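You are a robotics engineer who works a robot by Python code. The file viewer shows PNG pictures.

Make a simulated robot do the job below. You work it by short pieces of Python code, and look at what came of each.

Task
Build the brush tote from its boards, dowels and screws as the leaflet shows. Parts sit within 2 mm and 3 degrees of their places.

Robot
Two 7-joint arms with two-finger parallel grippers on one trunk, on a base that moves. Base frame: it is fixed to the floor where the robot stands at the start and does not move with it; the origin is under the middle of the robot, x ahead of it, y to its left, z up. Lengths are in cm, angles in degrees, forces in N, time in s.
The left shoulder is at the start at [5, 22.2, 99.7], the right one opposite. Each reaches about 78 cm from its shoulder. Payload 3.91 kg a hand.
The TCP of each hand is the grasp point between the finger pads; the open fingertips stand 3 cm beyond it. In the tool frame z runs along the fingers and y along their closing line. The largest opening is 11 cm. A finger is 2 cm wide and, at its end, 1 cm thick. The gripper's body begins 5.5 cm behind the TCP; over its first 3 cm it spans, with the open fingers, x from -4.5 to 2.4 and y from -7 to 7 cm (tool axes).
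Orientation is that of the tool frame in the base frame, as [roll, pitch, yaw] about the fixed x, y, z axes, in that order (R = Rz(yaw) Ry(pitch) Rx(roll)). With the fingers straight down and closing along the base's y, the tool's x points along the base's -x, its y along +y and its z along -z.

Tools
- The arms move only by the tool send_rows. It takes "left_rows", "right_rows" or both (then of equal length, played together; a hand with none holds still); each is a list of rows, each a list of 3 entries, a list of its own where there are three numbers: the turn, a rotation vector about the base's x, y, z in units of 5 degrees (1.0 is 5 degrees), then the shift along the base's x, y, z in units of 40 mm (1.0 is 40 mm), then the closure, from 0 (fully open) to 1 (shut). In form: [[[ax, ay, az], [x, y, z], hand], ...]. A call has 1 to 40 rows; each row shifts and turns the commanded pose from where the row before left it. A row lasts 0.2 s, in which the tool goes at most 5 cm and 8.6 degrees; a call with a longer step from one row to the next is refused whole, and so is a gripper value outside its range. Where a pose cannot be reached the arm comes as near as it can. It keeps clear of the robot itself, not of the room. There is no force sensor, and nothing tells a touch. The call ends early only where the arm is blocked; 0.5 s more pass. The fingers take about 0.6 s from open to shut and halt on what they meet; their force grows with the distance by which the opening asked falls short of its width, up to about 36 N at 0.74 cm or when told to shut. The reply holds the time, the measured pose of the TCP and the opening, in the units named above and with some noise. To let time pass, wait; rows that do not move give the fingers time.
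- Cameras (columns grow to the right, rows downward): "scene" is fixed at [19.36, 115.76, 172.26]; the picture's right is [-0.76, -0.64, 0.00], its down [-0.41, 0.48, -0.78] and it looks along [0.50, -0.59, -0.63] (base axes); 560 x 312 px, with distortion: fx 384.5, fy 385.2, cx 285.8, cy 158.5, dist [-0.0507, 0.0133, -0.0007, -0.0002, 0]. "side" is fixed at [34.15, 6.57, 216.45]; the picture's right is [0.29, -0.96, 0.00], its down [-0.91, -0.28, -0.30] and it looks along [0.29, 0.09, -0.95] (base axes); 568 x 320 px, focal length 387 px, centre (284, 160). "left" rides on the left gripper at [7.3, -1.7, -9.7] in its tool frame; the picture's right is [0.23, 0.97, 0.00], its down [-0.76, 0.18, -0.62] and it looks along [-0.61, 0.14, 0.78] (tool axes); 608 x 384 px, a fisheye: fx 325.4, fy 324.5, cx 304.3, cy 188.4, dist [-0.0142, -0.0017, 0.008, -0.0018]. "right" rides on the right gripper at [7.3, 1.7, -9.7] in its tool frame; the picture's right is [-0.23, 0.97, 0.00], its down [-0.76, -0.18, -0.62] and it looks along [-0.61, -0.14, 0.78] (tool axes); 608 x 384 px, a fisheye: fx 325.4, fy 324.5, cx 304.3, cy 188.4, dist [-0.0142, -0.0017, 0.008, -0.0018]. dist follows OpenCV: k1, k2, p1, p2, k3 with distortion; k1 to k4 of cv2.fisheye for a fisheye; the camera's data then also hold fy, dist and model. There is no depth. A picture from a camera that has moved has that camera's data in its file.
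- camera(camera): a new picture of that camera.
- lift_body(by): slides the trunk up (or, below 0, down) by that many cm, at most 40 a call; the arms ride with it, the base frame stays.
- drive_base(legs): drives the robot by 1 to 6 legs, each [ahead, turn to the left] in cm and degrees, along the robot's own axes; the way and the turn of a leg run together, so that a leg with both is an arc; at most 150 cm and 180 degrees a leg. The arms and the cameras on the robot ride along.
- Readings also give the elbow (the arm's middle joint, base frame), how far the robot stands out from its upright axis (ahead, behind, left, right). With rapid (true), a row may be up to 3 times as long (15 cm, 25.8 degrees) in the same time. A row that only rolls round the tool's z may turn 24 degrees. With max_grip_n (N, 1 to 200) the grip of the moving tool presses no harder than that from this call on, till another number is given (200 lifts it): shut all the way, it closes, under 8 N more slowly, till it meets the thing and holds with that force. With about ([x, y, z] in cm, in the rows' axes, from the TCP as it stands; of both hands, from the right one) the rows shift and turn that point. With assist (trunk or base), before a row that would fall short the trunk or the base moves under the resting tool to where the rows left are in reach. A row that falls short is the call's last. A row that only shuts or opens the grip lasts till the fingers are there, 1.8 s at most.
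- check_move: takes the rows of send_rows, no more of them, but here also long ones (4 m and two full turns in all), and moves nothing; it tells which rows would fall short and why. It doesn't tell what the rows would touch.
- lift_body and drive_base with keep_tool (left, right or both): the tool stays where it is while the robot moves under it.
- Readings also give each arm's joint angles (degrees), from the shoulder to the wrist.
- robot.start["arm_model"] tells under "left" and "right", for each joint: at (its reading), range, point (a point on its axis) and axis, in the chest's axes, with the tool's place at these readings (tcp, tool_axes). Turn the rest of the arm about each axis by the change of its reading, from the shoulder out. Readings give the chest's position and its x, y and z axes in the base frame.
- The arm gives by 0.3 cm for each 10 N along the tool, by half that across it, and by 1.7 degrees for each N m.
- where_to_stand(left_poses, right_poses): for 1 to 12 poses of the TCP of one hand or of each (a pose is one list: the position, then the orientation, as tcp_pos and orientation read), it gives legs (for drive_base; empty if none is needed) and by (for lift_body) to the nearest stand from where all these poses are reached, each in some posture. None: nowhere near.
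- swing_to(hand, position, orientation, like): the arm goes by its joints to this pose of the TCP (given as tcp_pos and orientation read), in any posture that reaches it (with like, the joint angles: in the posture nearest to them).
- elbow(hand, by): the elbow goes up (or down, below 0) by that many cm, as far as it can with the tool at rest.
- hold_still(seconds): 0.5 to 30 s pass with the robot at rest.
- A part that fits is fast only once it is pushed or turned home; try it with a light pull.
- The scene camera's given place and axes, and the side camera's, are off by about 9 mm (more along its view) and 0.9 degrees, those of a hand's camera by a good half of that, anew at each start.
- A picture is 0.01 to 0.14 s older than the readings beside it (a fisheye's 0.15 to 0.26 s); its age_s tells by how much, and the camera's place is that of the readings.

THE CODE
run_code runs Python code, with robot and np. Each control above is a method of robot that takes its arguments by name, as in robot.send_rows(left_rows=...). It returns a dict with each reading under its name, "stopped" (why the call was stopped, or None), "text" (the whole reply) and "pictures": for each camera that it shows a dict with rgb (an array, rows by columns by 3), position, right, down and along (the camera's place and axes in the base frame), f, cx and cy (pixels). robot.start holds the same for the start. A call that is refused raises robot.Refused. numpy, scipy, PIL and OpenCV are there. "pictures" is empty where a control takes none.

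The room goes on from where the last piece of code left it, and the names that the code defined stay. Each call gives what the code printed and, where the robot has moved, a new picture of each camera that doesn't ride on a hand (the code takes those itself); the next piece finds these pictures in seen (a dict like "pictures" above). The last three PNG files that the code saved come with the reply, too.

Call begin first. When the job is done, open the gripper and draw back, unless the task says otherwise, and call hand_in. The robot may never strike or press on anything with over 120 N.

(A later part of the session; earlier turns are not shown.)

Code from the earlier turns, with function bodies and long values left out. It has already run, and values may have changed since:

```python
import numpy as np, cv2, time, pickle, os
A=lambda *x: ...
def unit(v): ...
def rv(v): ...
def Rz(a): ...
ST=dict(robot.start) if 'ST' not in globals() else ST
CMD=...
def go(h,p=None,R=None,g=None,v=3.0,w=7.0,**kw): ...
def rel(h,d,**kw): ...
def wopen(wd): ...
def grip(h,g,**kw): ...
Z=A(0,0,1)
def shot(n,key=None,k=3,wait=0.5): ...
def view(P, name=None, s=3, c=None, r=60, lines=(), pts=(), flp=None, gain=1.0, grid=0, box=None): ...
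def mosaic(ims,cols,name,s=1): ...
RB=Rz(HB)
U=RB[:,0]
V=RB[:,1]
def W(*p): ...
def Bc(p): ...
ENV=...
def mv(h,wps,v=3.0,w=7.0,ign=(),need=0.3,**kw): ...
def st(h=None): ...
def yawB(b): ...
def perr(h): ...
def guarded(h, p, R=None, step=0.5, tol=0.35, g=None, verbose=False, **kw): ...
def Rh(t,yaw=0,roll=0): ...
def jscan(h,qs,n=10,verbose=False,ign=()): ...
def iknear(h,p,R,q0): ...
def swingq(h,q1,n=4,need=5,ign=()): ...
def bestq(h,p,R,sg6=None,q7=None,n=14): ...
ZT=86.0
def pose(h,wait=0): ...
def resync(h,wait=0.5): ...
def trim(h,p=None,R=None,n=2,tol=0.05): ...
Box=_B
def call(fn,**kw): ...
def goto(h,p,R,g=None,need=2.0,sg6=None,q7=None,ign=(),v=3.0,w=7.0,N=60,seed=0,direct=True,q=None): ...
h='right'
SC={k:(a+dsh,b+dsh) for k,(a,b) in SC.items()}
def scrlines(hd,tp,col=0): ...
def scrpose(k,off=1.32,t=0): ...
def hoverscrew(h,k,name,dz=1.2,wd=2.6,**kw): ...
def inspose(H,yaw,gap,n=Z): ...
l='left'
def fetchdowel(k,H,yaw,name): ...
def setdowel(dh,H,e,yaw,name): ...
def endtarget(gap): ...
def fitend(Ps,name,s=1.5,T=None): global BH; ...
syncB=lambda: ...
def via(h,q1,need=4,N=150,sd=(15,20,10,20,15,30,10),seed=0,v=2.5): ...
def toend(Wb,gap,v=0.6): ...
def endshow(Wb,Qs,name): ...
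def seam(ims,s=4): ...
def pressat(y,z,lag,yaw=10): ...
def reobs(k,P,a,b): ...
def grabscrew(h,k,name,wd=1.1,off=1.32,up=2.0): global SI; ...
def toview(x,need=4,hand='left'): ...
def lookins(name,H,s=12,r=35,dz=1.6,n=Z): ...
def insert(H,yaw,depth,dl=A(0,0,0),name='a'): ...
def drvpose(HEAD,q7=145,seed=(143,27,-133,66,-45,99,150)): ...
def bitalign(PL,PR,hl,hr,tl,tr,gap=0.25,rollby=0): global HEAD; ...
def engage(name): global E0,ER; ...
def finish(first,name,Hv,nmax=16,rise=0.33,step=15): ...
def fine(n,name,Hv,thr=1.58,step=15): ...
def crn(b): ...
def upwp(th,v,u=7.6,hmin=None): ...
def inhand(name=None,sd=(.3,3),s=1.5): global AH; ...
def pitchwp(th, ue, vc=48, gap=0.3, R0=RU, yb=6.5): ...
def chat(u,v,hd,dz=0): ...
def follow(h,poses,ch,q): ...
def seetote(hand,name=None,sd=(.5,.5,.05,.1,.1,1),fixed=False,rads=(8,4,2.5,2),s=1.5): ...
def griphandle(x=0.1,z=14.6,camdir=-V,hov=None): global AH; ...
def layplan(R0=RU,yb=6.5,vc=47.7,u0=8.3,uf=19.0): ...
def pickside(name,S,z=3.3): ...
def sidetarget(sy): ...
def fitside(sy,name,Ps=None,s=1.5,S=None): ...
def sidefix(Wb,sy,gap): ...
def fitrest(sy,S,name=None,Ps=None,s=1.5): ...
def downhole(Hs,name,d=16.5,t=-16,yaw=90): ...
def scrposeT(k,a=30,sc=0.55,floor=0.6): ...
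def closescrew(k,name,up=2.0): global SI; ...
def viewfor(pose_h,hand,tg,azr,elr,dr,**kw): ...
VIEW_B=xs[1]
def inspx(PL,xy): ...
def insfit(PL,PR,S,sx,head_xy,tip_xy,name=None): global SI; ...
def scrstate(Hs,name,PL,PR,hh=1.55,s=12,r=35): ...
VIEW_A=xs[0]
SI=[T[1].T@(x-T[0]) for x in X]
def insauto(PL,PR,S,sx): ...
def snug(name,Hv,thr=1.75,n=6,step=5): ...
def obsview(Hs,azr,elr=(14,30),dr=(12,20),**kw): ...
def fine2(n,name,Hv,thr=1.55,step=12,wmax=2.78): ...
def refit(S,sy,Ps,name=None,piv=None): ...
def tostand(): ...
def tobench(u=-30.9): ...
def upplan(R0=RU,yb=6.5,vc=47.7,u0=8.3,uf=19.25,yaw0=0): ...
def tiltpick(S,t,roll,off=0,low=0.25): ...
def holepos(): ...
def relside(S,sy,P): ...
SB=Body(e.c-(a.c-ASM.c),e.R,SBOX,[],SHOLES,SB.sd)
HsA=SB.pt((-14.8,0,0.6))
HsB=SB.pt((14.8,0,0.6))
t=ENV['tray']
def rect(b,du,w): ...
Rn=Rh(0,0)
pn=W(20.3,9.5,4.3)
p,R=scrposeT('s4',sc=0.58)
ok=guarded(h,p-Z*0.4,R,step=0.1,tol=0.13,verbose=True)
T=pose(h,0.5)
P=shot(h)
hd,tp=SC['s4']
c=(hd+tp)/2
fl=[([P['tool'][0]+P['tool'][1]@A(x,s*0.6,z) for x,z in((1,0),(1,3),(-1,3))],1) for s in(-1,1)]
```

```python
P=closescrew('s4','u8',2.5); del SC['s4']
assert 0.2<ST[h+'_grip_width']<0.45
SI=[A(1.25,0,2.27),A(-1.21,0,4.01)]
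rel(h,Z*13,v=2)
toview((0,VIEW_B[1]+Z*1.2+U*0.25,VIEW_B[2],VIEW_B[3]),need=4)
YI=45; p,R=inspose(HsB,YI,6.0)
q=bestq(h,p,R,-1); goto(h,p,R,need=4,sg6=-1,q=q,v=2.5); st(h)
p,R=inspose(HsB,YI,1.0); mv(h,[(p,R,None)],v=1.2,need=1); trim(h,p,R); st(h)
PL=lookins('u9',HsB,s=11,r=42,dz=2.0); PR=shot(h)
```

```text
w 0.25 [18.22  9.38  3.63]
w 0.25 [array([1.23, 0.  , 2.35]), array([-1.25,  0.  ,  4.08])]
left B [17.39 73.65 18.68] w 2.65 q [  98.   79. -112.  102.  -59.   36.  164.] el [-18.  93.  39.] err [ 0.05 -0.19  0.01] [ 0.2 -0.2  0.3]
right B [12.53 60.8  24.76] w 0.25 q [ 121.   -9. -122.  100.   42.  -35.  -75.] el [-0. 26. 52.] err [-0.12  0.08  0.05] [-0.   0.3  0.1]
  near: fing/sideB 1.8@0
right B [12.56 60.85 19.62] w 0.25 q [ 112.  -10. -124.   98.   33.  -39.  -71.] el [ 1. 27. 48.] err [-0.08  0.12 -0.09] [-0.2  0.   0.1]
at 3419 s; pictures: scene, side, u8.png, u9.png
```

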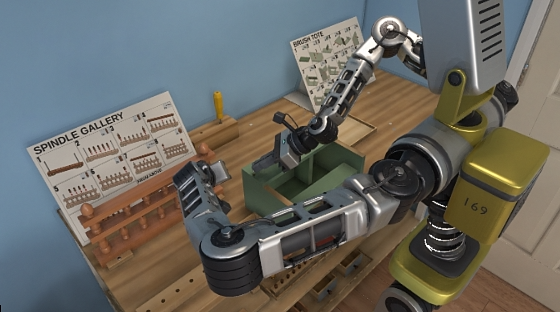

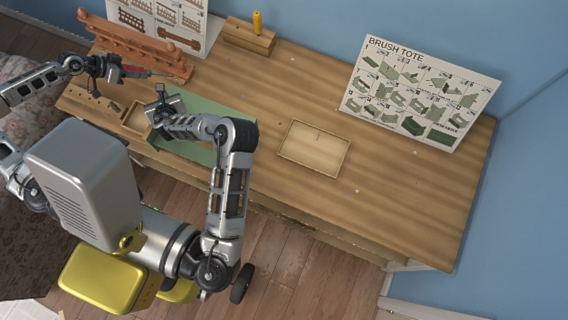

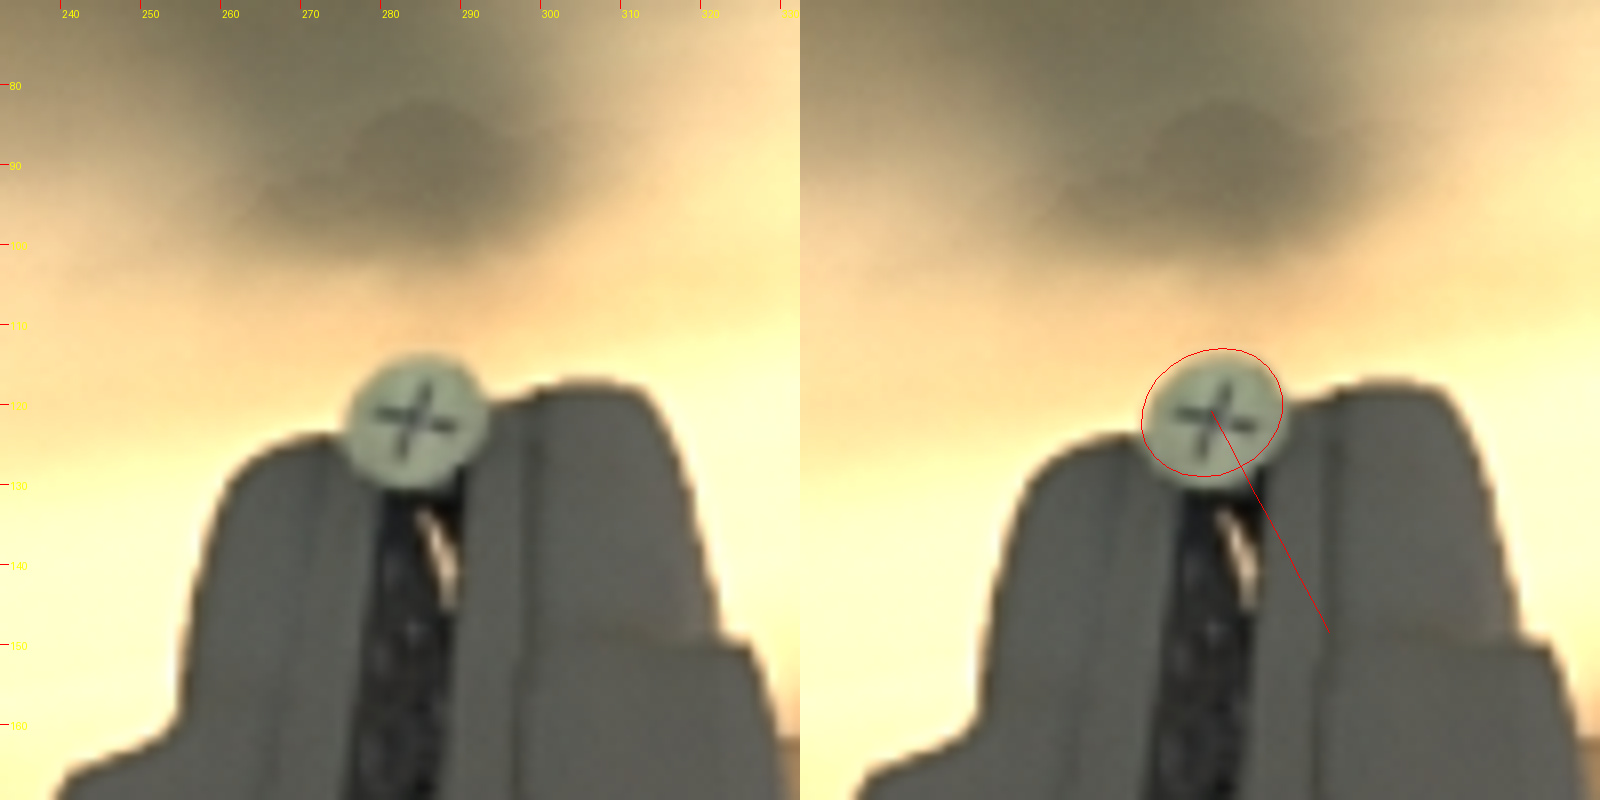

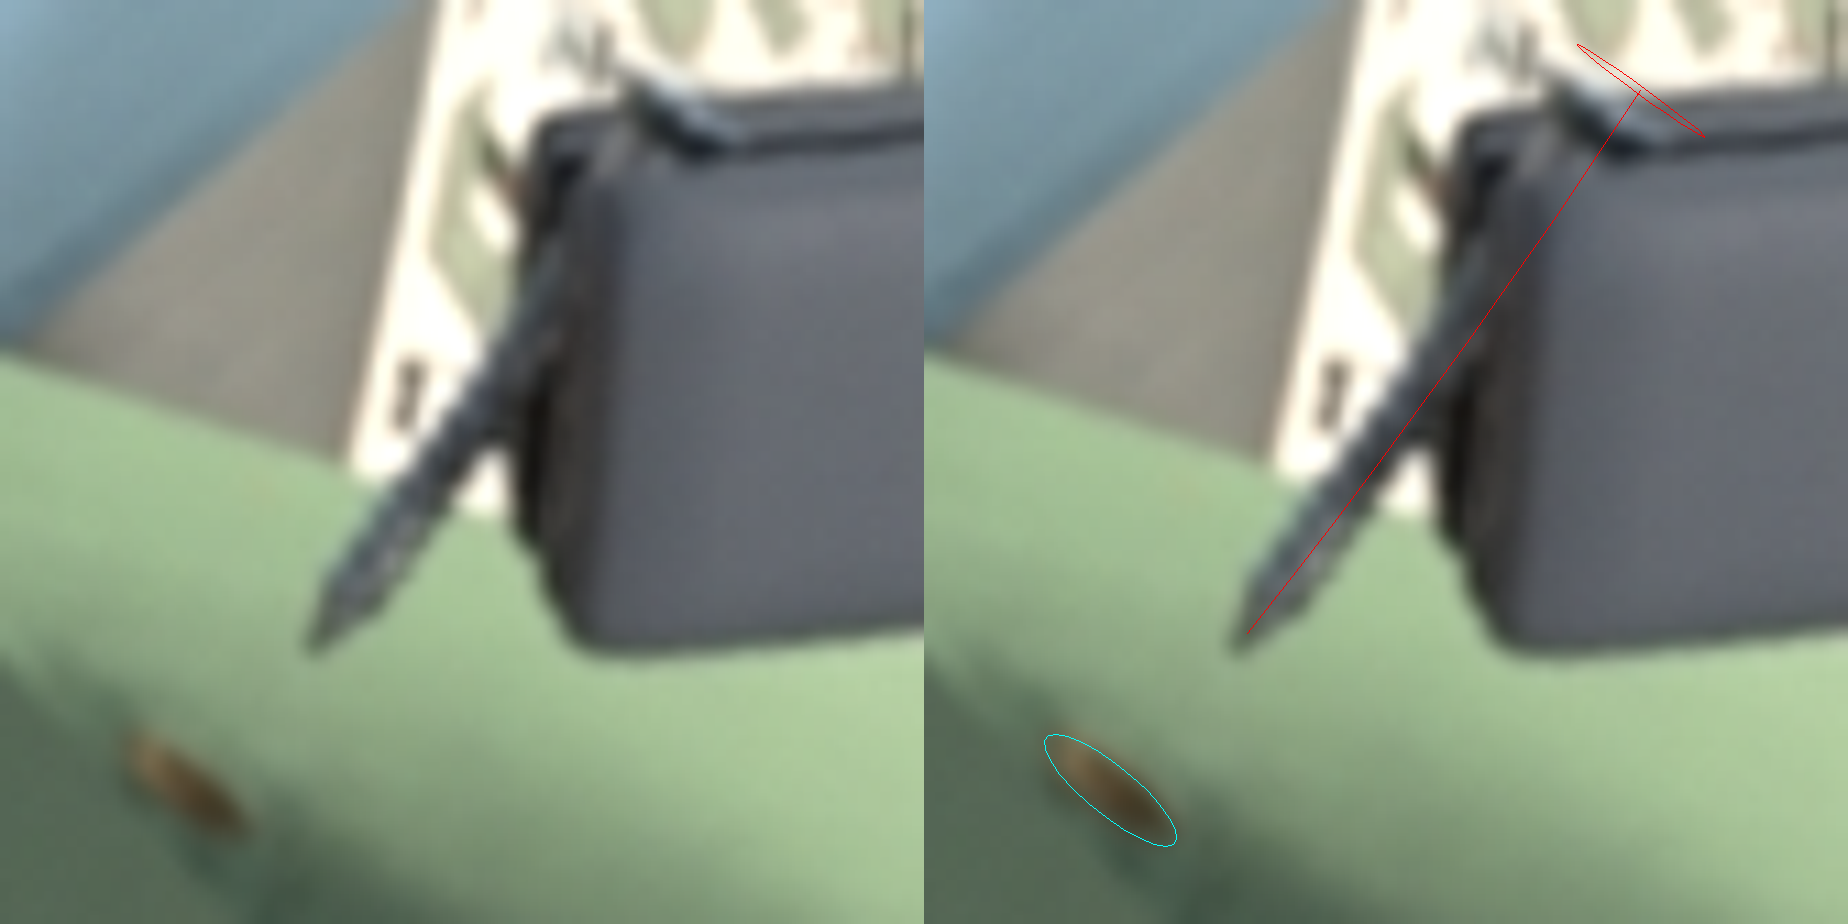

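```python
X,Hs,Qs=insfit(PL,PR,SB,1,(683,100),(308,657))
T=Qs[1]['tool']; SI=[T[1].T@(x-T[0]) for x in X]; print(SI)
rel(h,Hs+Z*0.2-X[1],v=0.4); st(h)
PL=lookins('v1',HsB,s=11,r=42,dz=1.5); PR=shot(h); d=insauto(PL,PR,SB,1)
```

```text
body 0 d [-0. -0. -0. -0. -0.  0.] sd [0. 0. 0. 0. 0. 0.] n [100, 31]
  pics [array([ 0.02,  0.06,  0.  ,  0.03,  0.05, -0.1 ]), array([ 0.05, -0.  ,  0.02,  0.01, -0.02, -0.03])] score 50
head px in right [284.3 120.8] len 3.04 axis [0.03 0.04 1.  ] tip-hole [-0.03  0.    0.83]
[array([1.19, 0.  , 2.44]), array([-1.37, -0.  ,  4.09])]
right B [12.68 60.68 18.97] w 0.25 q [ 110.   -9. -124.   98.   32.  -40.  -72.] el [ 2. 26. 47.] err [ 0.   -0.05 -0.11] [-0.4  0.1 -0.1]
tip-hole by right cam [ 0.04 -0.05  0.18]
at 3420 s; pictures: scene, side, v1.png
```

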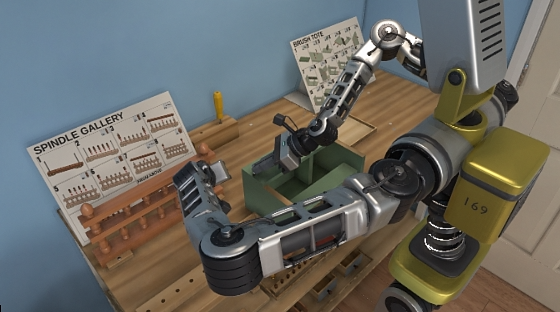

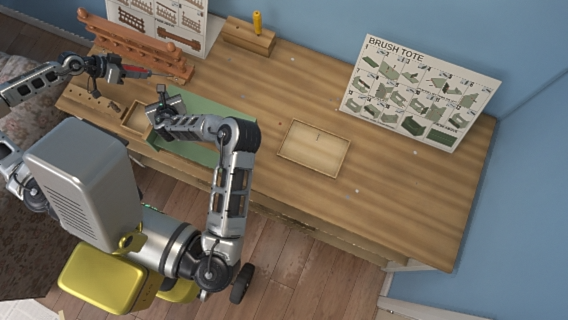

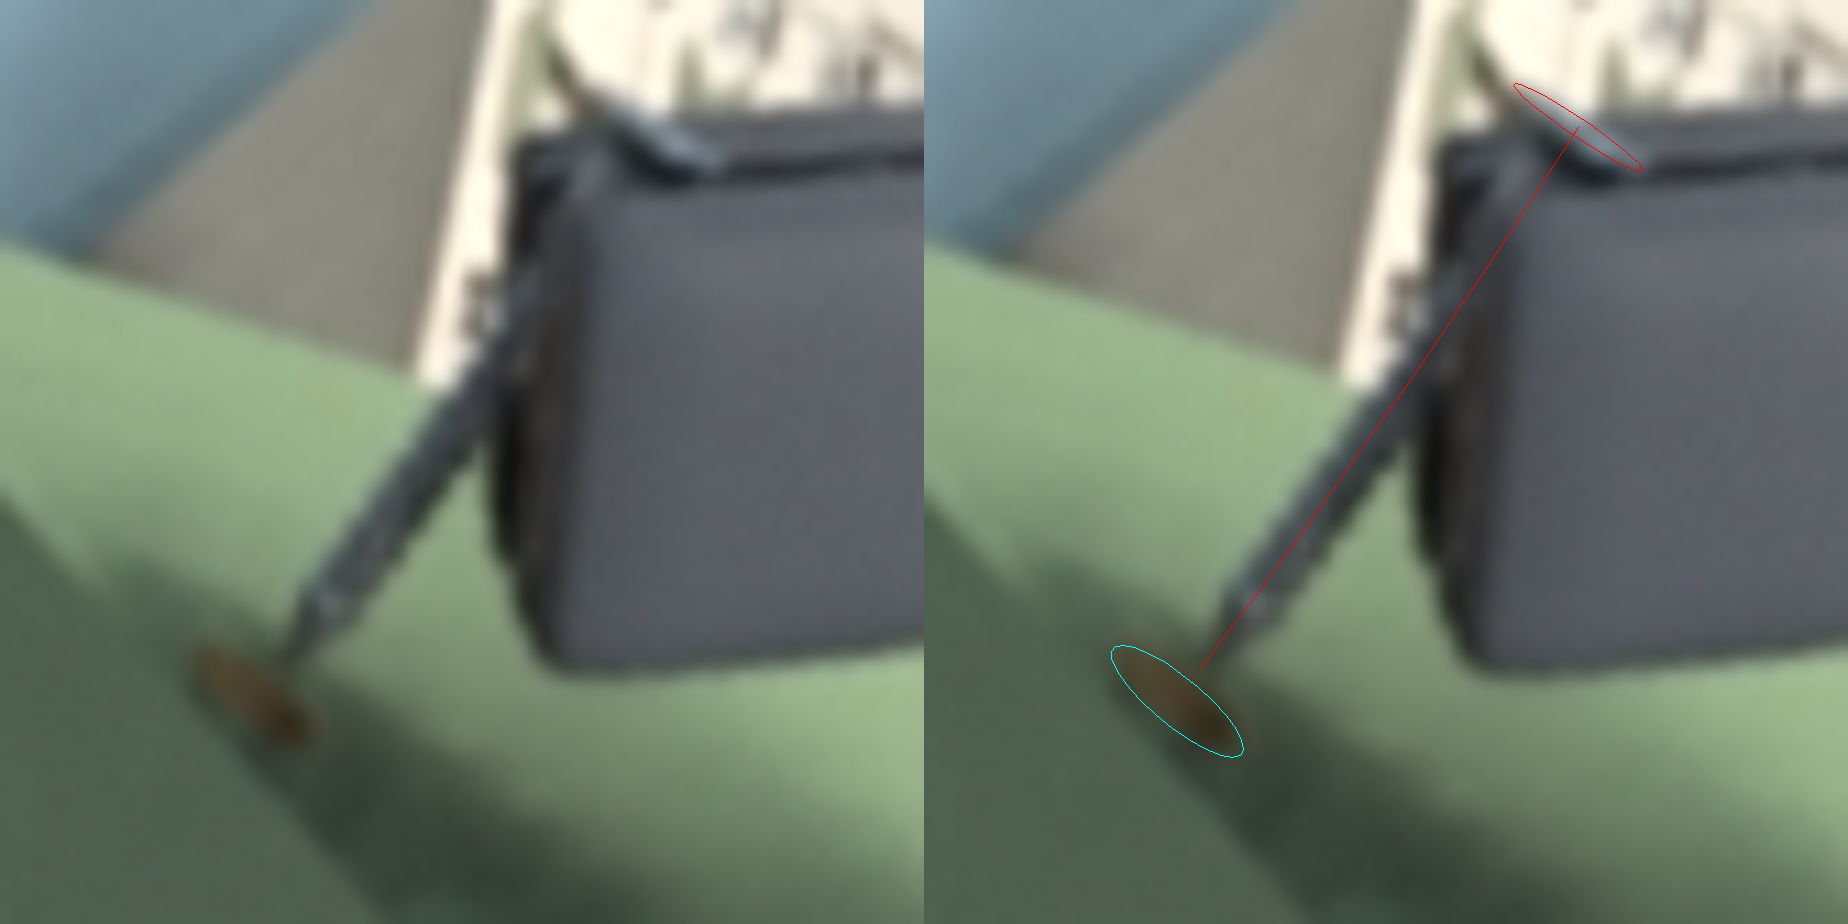

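```python
p,R=CMD[h]; T=pose(h,0.5); ax=unit(T[1]@(SI[0]-SI[1])); dR=rv(np.degrees(np.cross(ax,Z))*0.85); tp=p+R@SI[1]
go(h,tp+dR@(p-tp)-A(*d[:2],0)*0.8,dR@R,v=0.3,w=1)
PL=shot('left'); PR=shot(h); d=insauto(PL,PR,SB,1)
if np.linalg.norm(d[:2])>0.07:
    rel(h,-A(*d[:2],0)*0.8,v=0.3); PL=shot('left'); PR=shot(h); d=insauto(PL,PR,SB,1)
assert np.linalg.norm(d[:2])<0.11
ok=guarded(h,CMD[h][0]-A(*d[:2],0)*0.6-Z*(d[2]+0.72),step=0.18,tol=0.22,verbose=True); st(h)
PL=lookins('v2',HsB,s=11,r=42,dz=1.2); PR=shot(h); d=insauto(PL,PR,SB,1)
```

```text
tip-hole by right cam [0.01 0.14 0.17]
tip-hole by right cam [0.01 0.   0.16]
  lag [-0.05, 0.07, -0.04, 0.06, -0.03]
right B [12.67 60.57 17.9 ] w 0.25 q [ 106.   -8. -123.   99.   24.  -43.  -69.] el [ 3. 26. 45.] err [ 0.13  0.03 -0.19] [0.2 0.2 0.2]
tip-hole by right cam [-0.01  0.   -0.73]
at 3428 s; pictures: scene, side, v2.png
```

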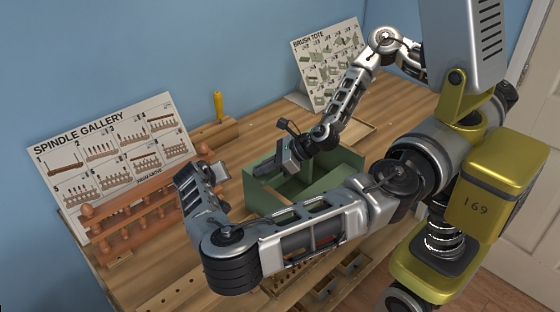

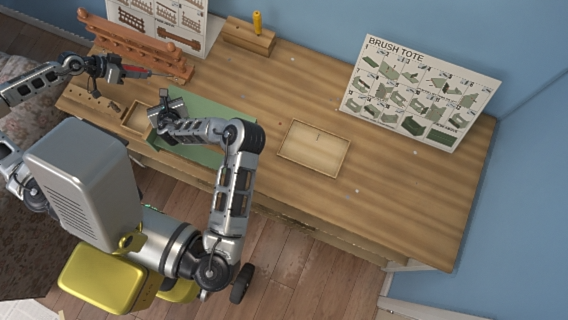

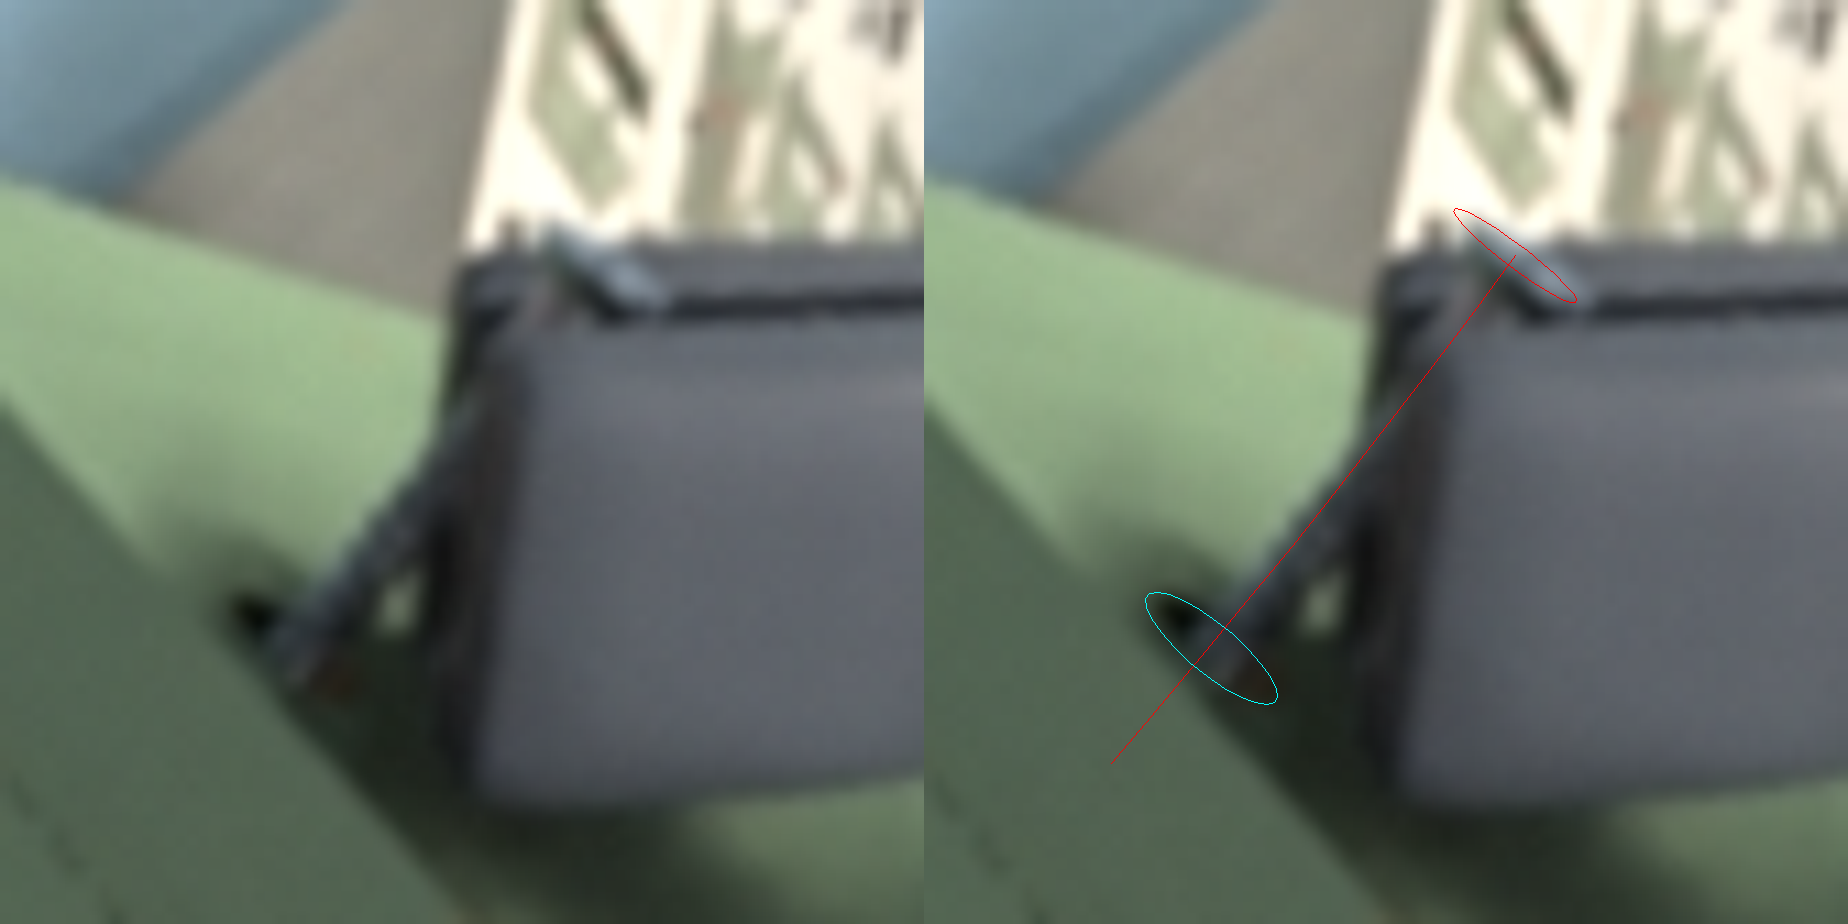

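```python
grip(h,wopen(1.1),max_grip_n=200); grip(h,wopen(2.2))
p,R=CMD[h]; go(h,p-R[:,2]*3+Z*0.5,R,v=0.7)
PL=shot('left'); PR=shot(h); scrstate(HsB,'v3',PL,PR)
ENV['scrB']=Box(HsB+Z*0.8,np.eye(3),(0.8,0.8,1.6))
p,R=CMD[h]; mv(h,[(p+Z*5-V*2-U*2,R,None)],v=2)
p,R=scrpose('s6'); print(Bc(p),bestq(h,p+Z*3,R,-1).round(0))
goto(h,p+Z*9,R,wopen(2.6),need=3.5,sg6=-1); st(h)
P=hoverscrew(h,'s6','v4',dz=1.9,wd=2.6); st(h)
```

```text
[26.23 12.72  3.4 ] [  84.   33. -108.   54.   99.  -70. -163.]
right B [26.14 12.65 12.17] w 2.58 q [  96.   34. -120.   59.  109.  -71. -163.] el [ 0.  4. 40.] err [-0.09 -0.07 -0.23] [0.1 0.  0.2]
right B [26.24 12.99  5.07] w 2.58 q [  88.   30. -120.   52.  109.  -64. -165.] el [ 1.  7. 36.] err [ 0.01  0.27 -0.23] [ 0.  -0.1  0.2]
at 3440 s; pictures: scene, side, v3.png, v4.png
```

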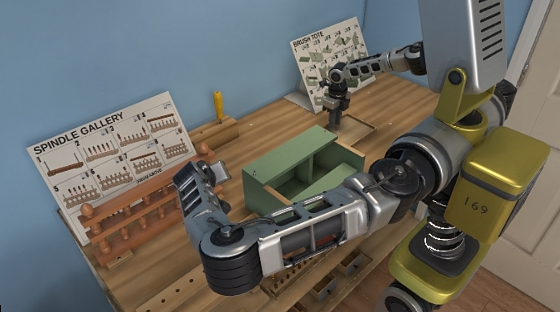

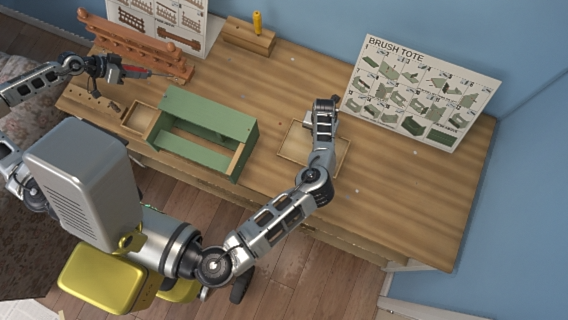

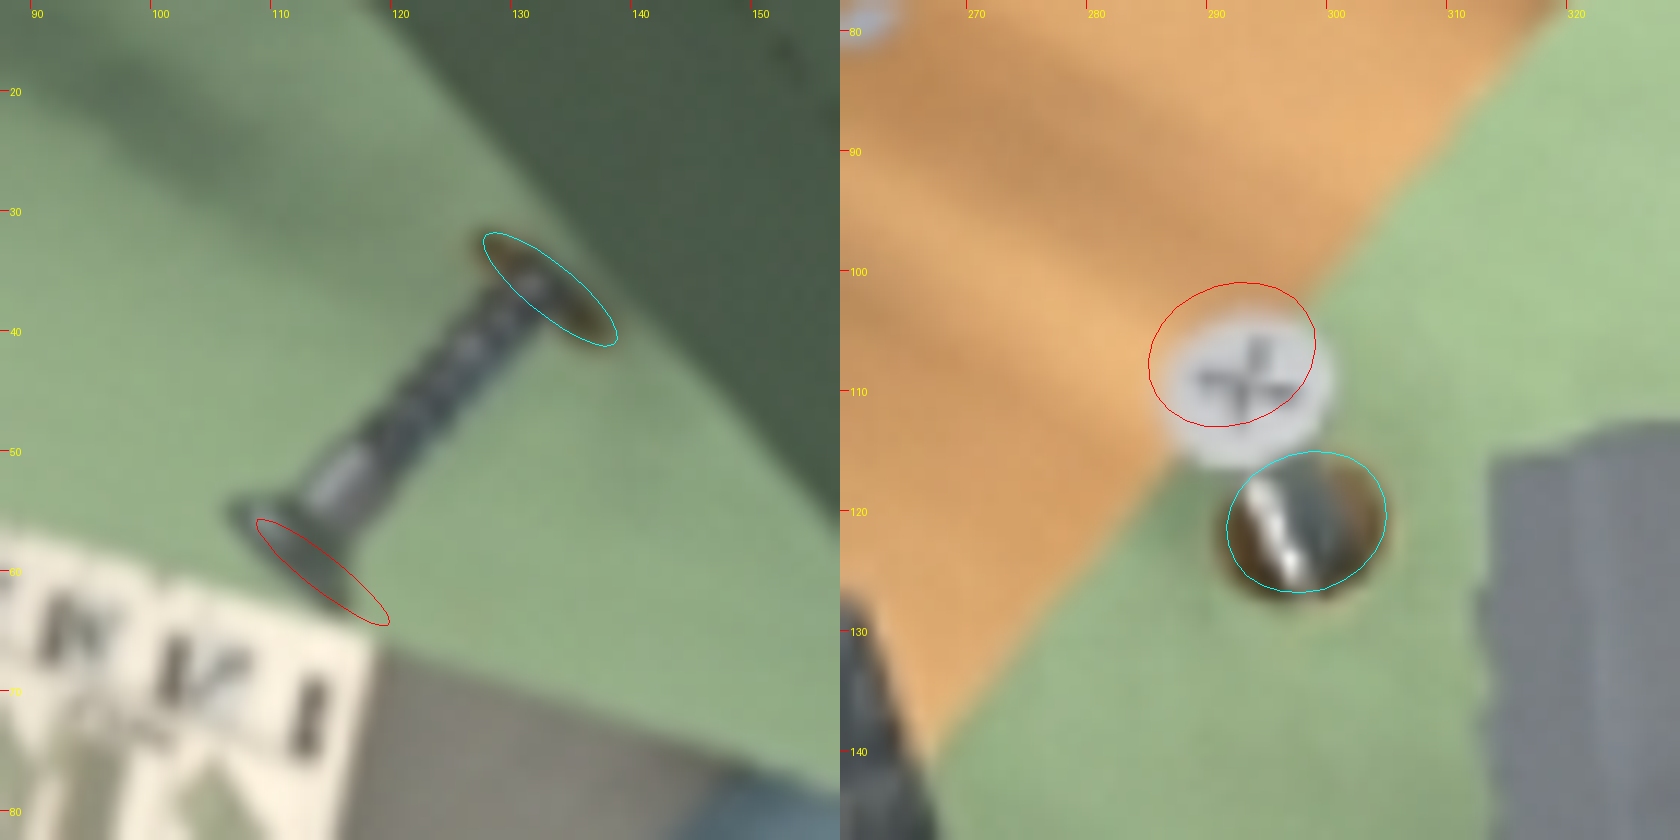

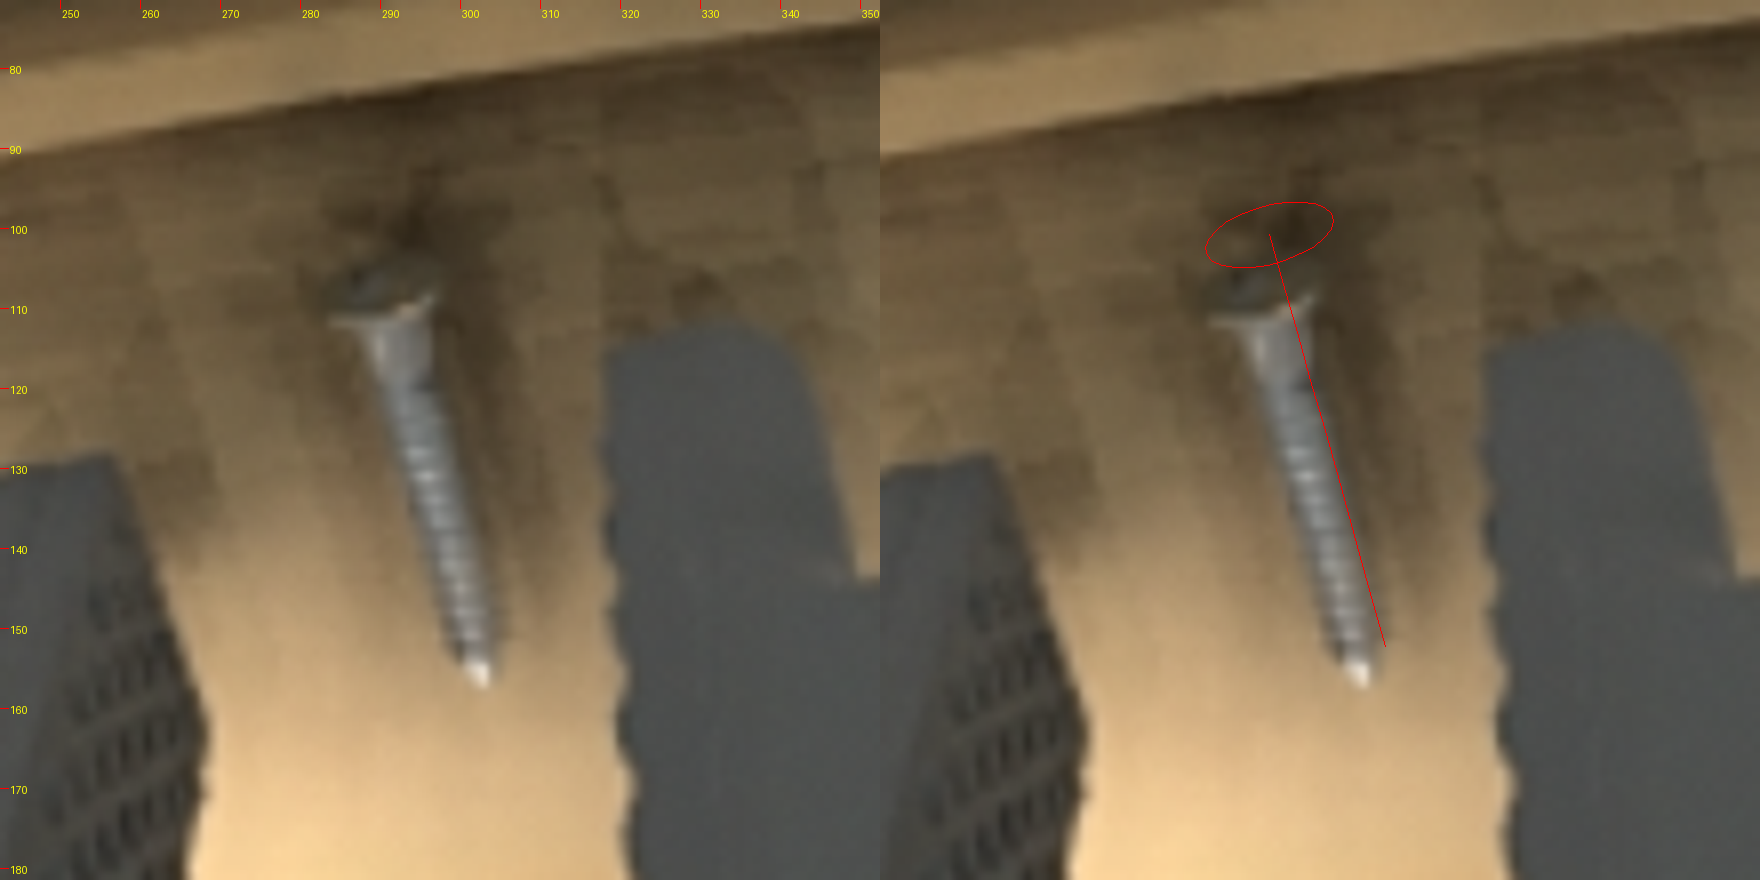

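```python
reobs('s6',P,(383,285),(484,692))
P=grabscrew(h,'s6','v5',off=1.29); del SC['s6']
assert 0.2<ST[h+'_grip_width']<0.45
SI=[A(1.35,0,2.67),A(-1.63,0,2.9)]
mv(h,[(CMD[h][0]+Z*15-U*6,CMD[h][1]@Rz(40),None)],v=2,ign=('tray',)); st(h)
YI=80; p,R=inspose(HsA,YI,5.0); p=p-V*3
q1=iknear(h,p,R,[58,58,-80,100,-8,42,-110]); print(jscan(h,[q1])); swingq(h,q1,n=4,need=5); resync(h)
p,R=inspose(HsA,YI,1.2); mv(h,[(p+Z*2,R,None),(p,R,None,1.0)],v=2,need=1); trim(h,p,R); st(h)
p0,R0=CMD[l]; mv(l,[(p0+Z*11+U*1,R0@Rz(35),None)],v=3,need=3)
p,R=VIEW_A[1]+Z*1.2+U*0.1,VIEW_A[2]
goto(l,p+Z*3+V*5,R,need=5,sg6=1,v=2.5); mv(l,[(p,R,None)],v=1.5,need=2.5); st(l)
PL=lookins('v6',HsA,s=12,r=38,dz=2.0); PR=shot(h)
```

```text
s6 moved [-0.31  0.1   0.  ] [-0.33  0.2   0.  ] len 3.10
  contact: step 3/6 lag [0.09, 0.03, 0.13]
touch at [25.97 12.8   3.67] want [25.94 12.86  3.6 ]
w 0.27 [25.89 12.83  3.7 ]
w 0.29 [array([1.34, 0.  , 2.72]), array([-1.74,  0.  ,  2.99])]
right B [19.82 12.79 20.56] w 0.28 q [ 112.   46. -121.   84.  107.  -78. -110.] el [-5. -1. 45.] err [-0.12 -0.07 -0.12] [ 0.5  0.1 -0.2]
(np.float64(6.0), ('fing', 'sideB'))
 swung (np.float64(6.0), ('fing', 'sideB')) [  56.   64.  -76.  100.   -9.   45. -105.] asked [  60.   65.  -80.  100.   -7.   44. -106.]
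  near: fing/sideB 1.8@1
right B [13.92 30.11 18.29] w 0.29 q [  52.   59.  -75.   98.  -10.   41. -109.] el [-12.  -4.  28.] err [-0.06 -0.12 -0.16] [ 0.2 -0.4 -0. ]
left B [ 4.12 36.65 24.56] w 2.65 q [ 102.   34. -111.  117.  -45.   20.  156.] el [-1. 79. 43.] err [0.03 0.02 0.  ] [-0.  -0.1 -0. ]
at 3469 s; pictures: scene, side, v5.png, v6.png
```

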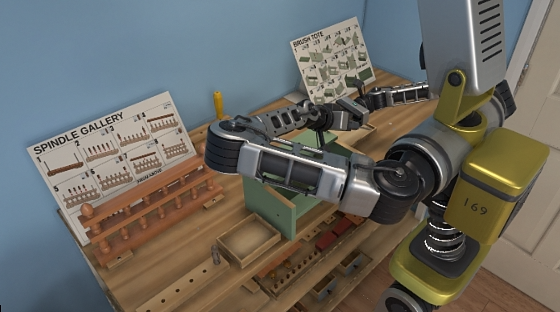

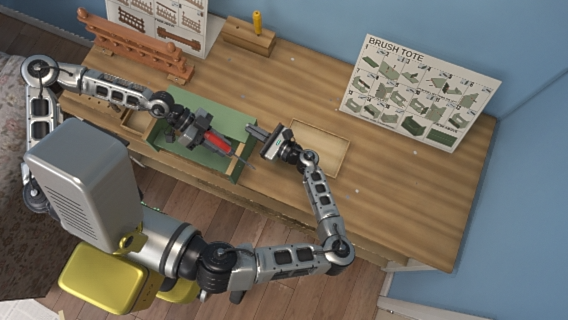

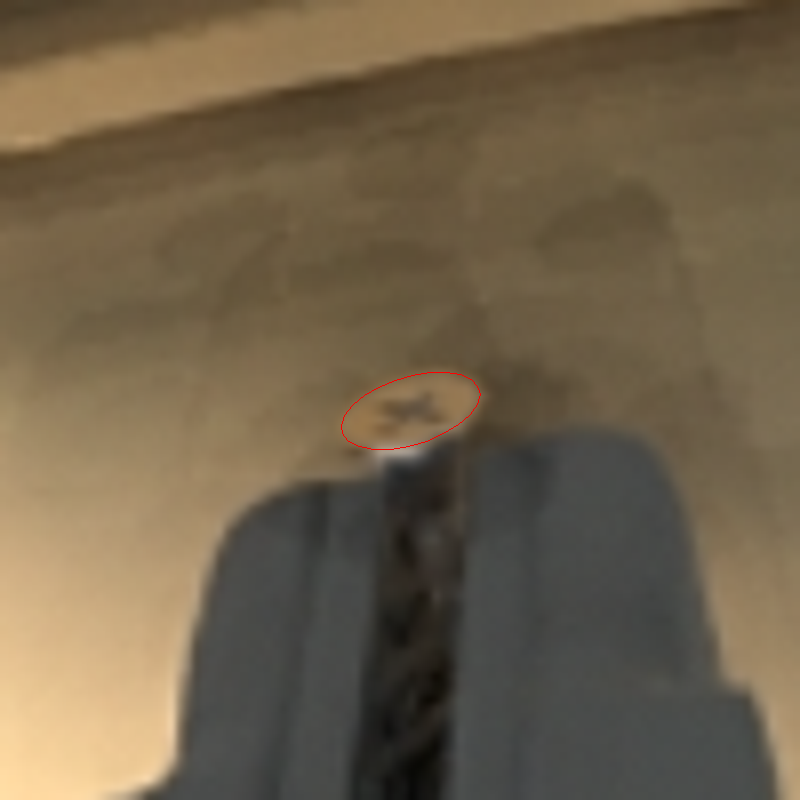

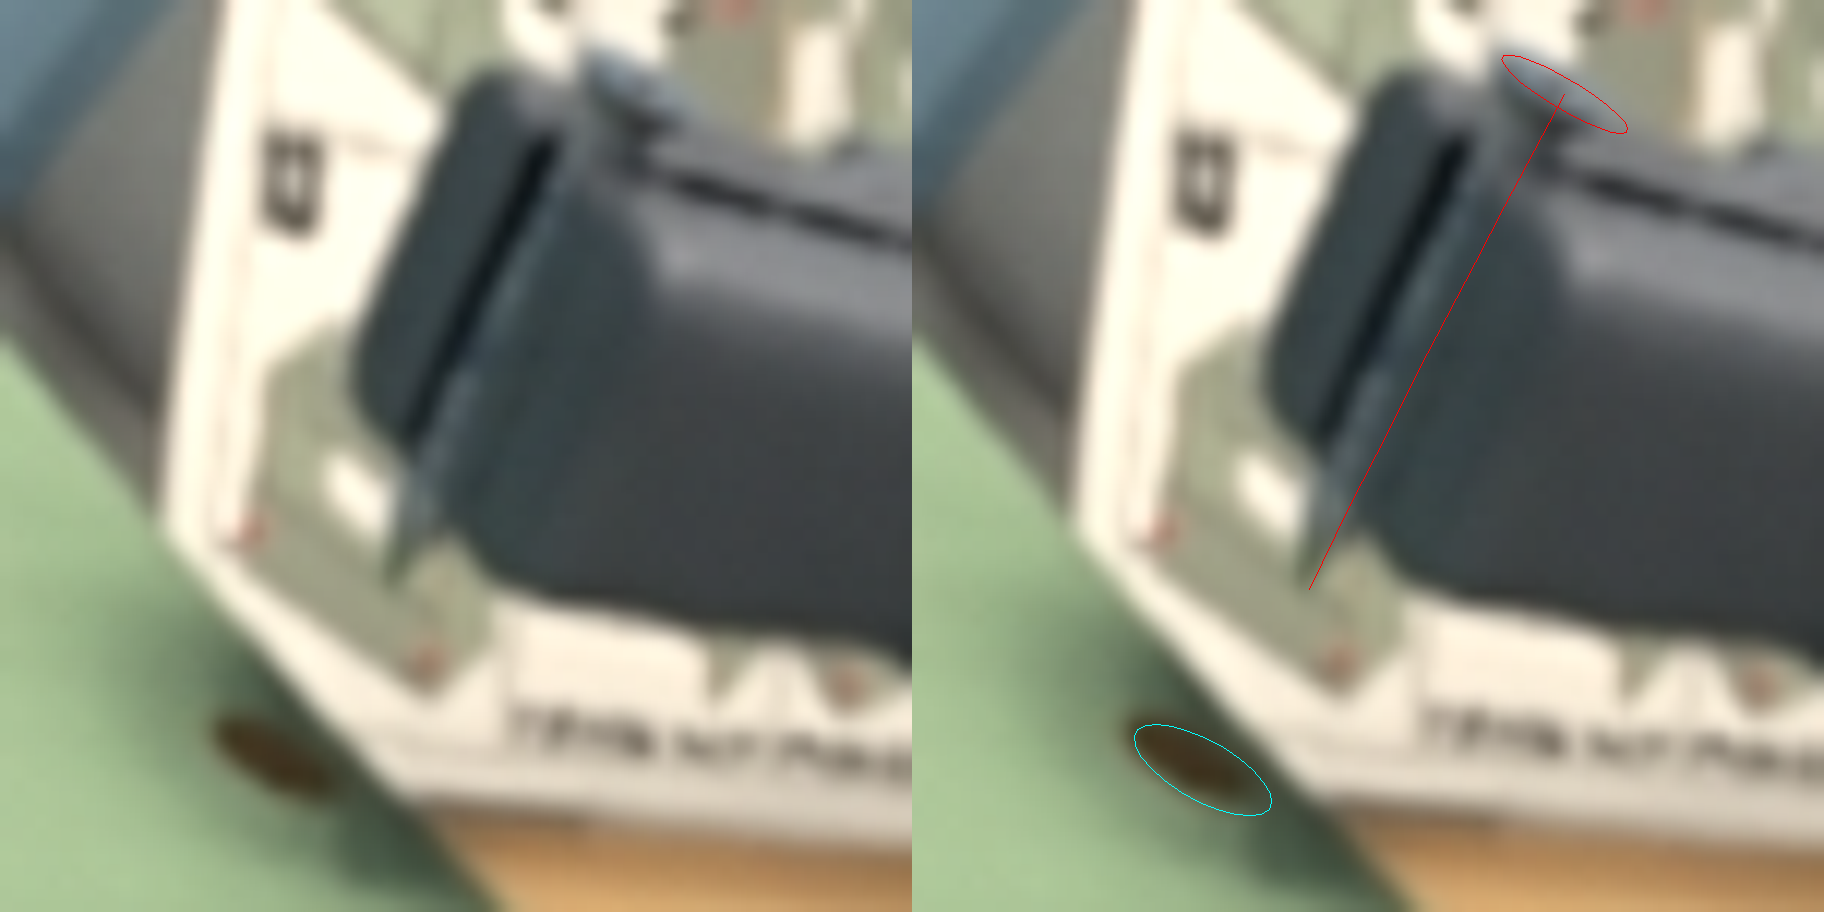

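```python
X,Hs,Qs=insfit(PL,PR,SB,-1,(638,82),(388,586))
T=Qs[1]['tool']; SI=[T[1].T@(x-T[0]) for x in X]; print(SI)
rel(h,Hs+Z*0.2-X[1],v=0.4)
PL=shot('left'); PR=shot(h); d=insauto(PL,PR,SB,-1)
if np.linalg.norm(d[:2])>0.07:
    rel(h,-A(*d[:2],0)*0.8,v=0.3); PL=shot('left'); PR=shot(h); d=insauto(PL,PR,SB,-1)
PL=lookins('v7',HsA,s=12,r=38,dz=1.5)
```

```text
body 0 d [ 0.  0.  0. -0. -0.  0.] sd [0. 0. 0. 0. 0. 0.] n [137, 403]
  pics [array([-0.02, -0.13,  0.  ,  0.05,  0.17,  0.04]), array([-0.06,  0.08, -0.03, -0.09,  0.14, -0.13])] score 219
head px in right [283.4 114.4] len 3.01 axis [-0.    0.02  1.  ] tip-hole [-0.12 -0.09  1.18]
[array([ 1.4 , -0.  ,  2.65]), array([-1.6 ,  0.  ,  2.83])]
tip-hole by right cam [0.08 0.04 0.19]
tip-hole by right cam [-0.05  0.03  0.18]
at 3473 s; pictures: scene, side, v7.png
```

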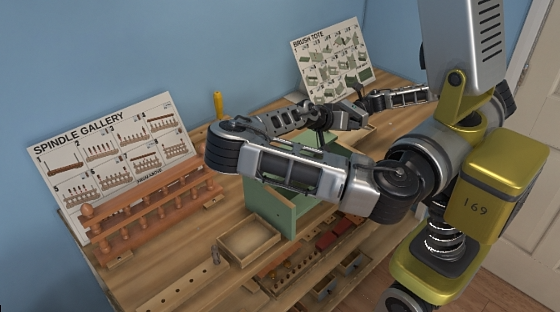

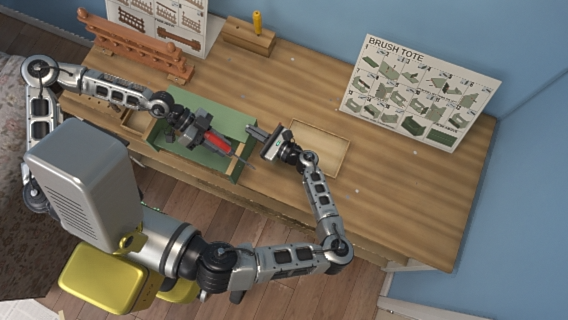

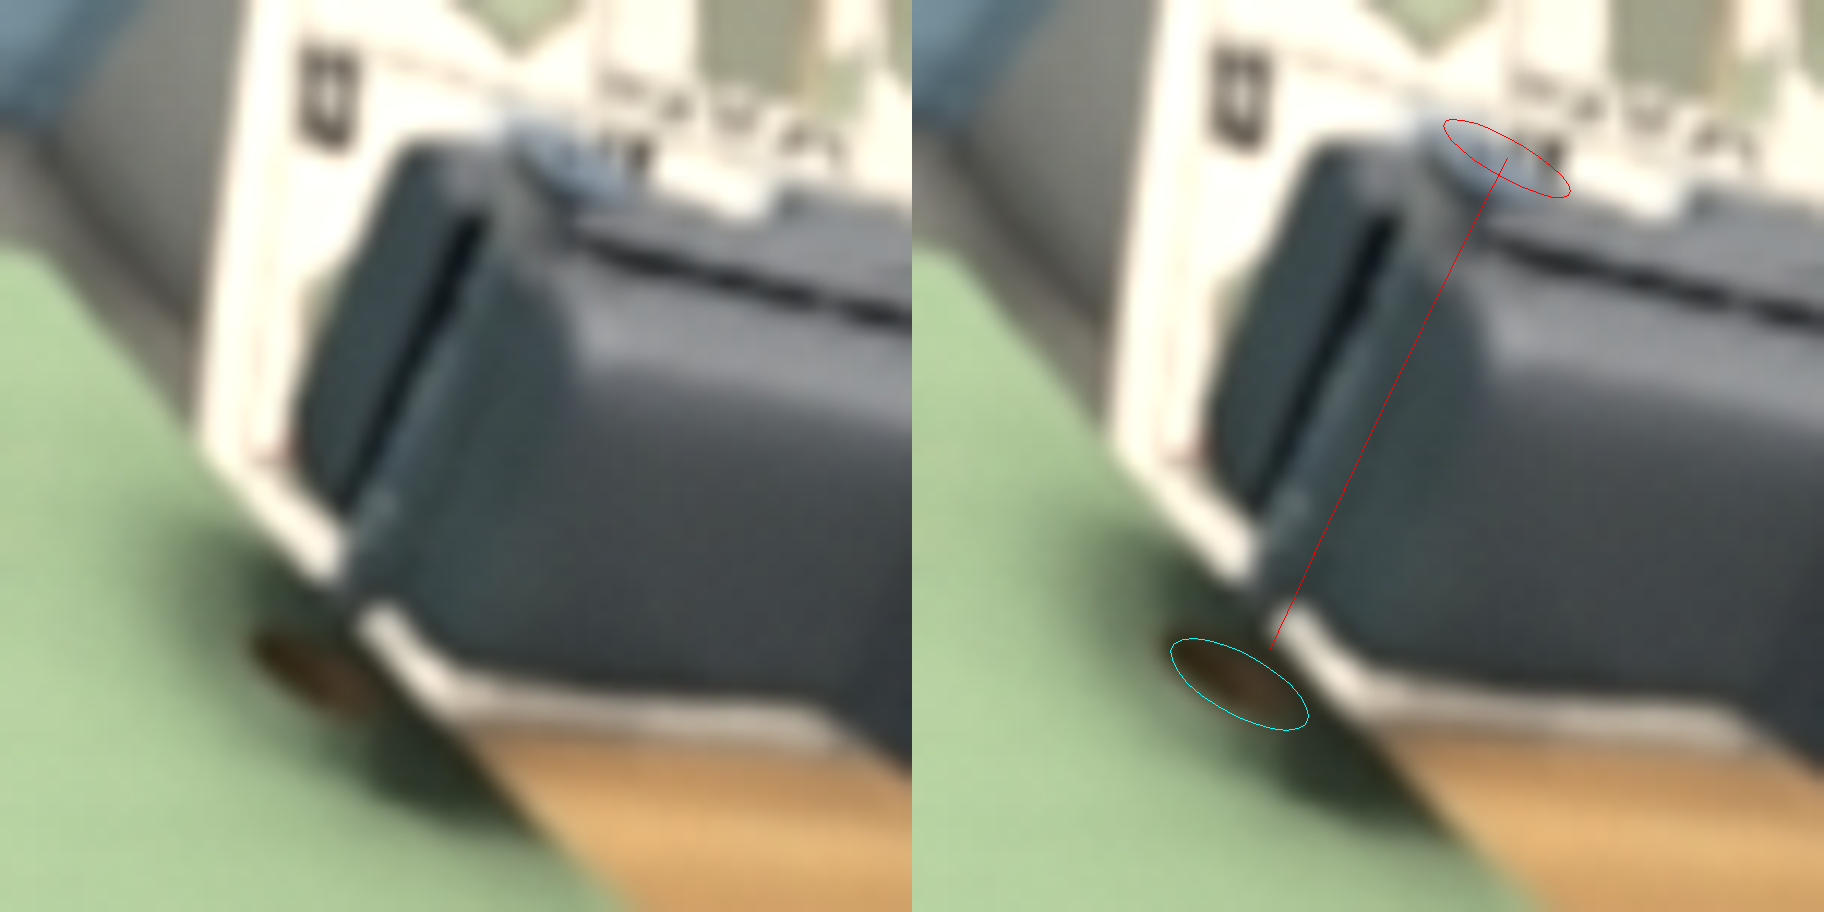

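```python
ok=guarded(h,CMD[h][0]-A(*d[:2],0)*0.4-Z*(d[2]+0.55),step=0.18,tol=0.22,verbose=True)
PL=lookins('v8',HsA,s=12,r=38,dz=1.2); PR=shot(h); d=insauto(PL,PR,SB,-1)
```

```text
lag [0.05, 0.05, 0.14, 0.13, 0.06]
tip-hole by right cam [-0.01 -0.03 -0.51]
at 3476 s; pictures: scene, side, v8.png
```

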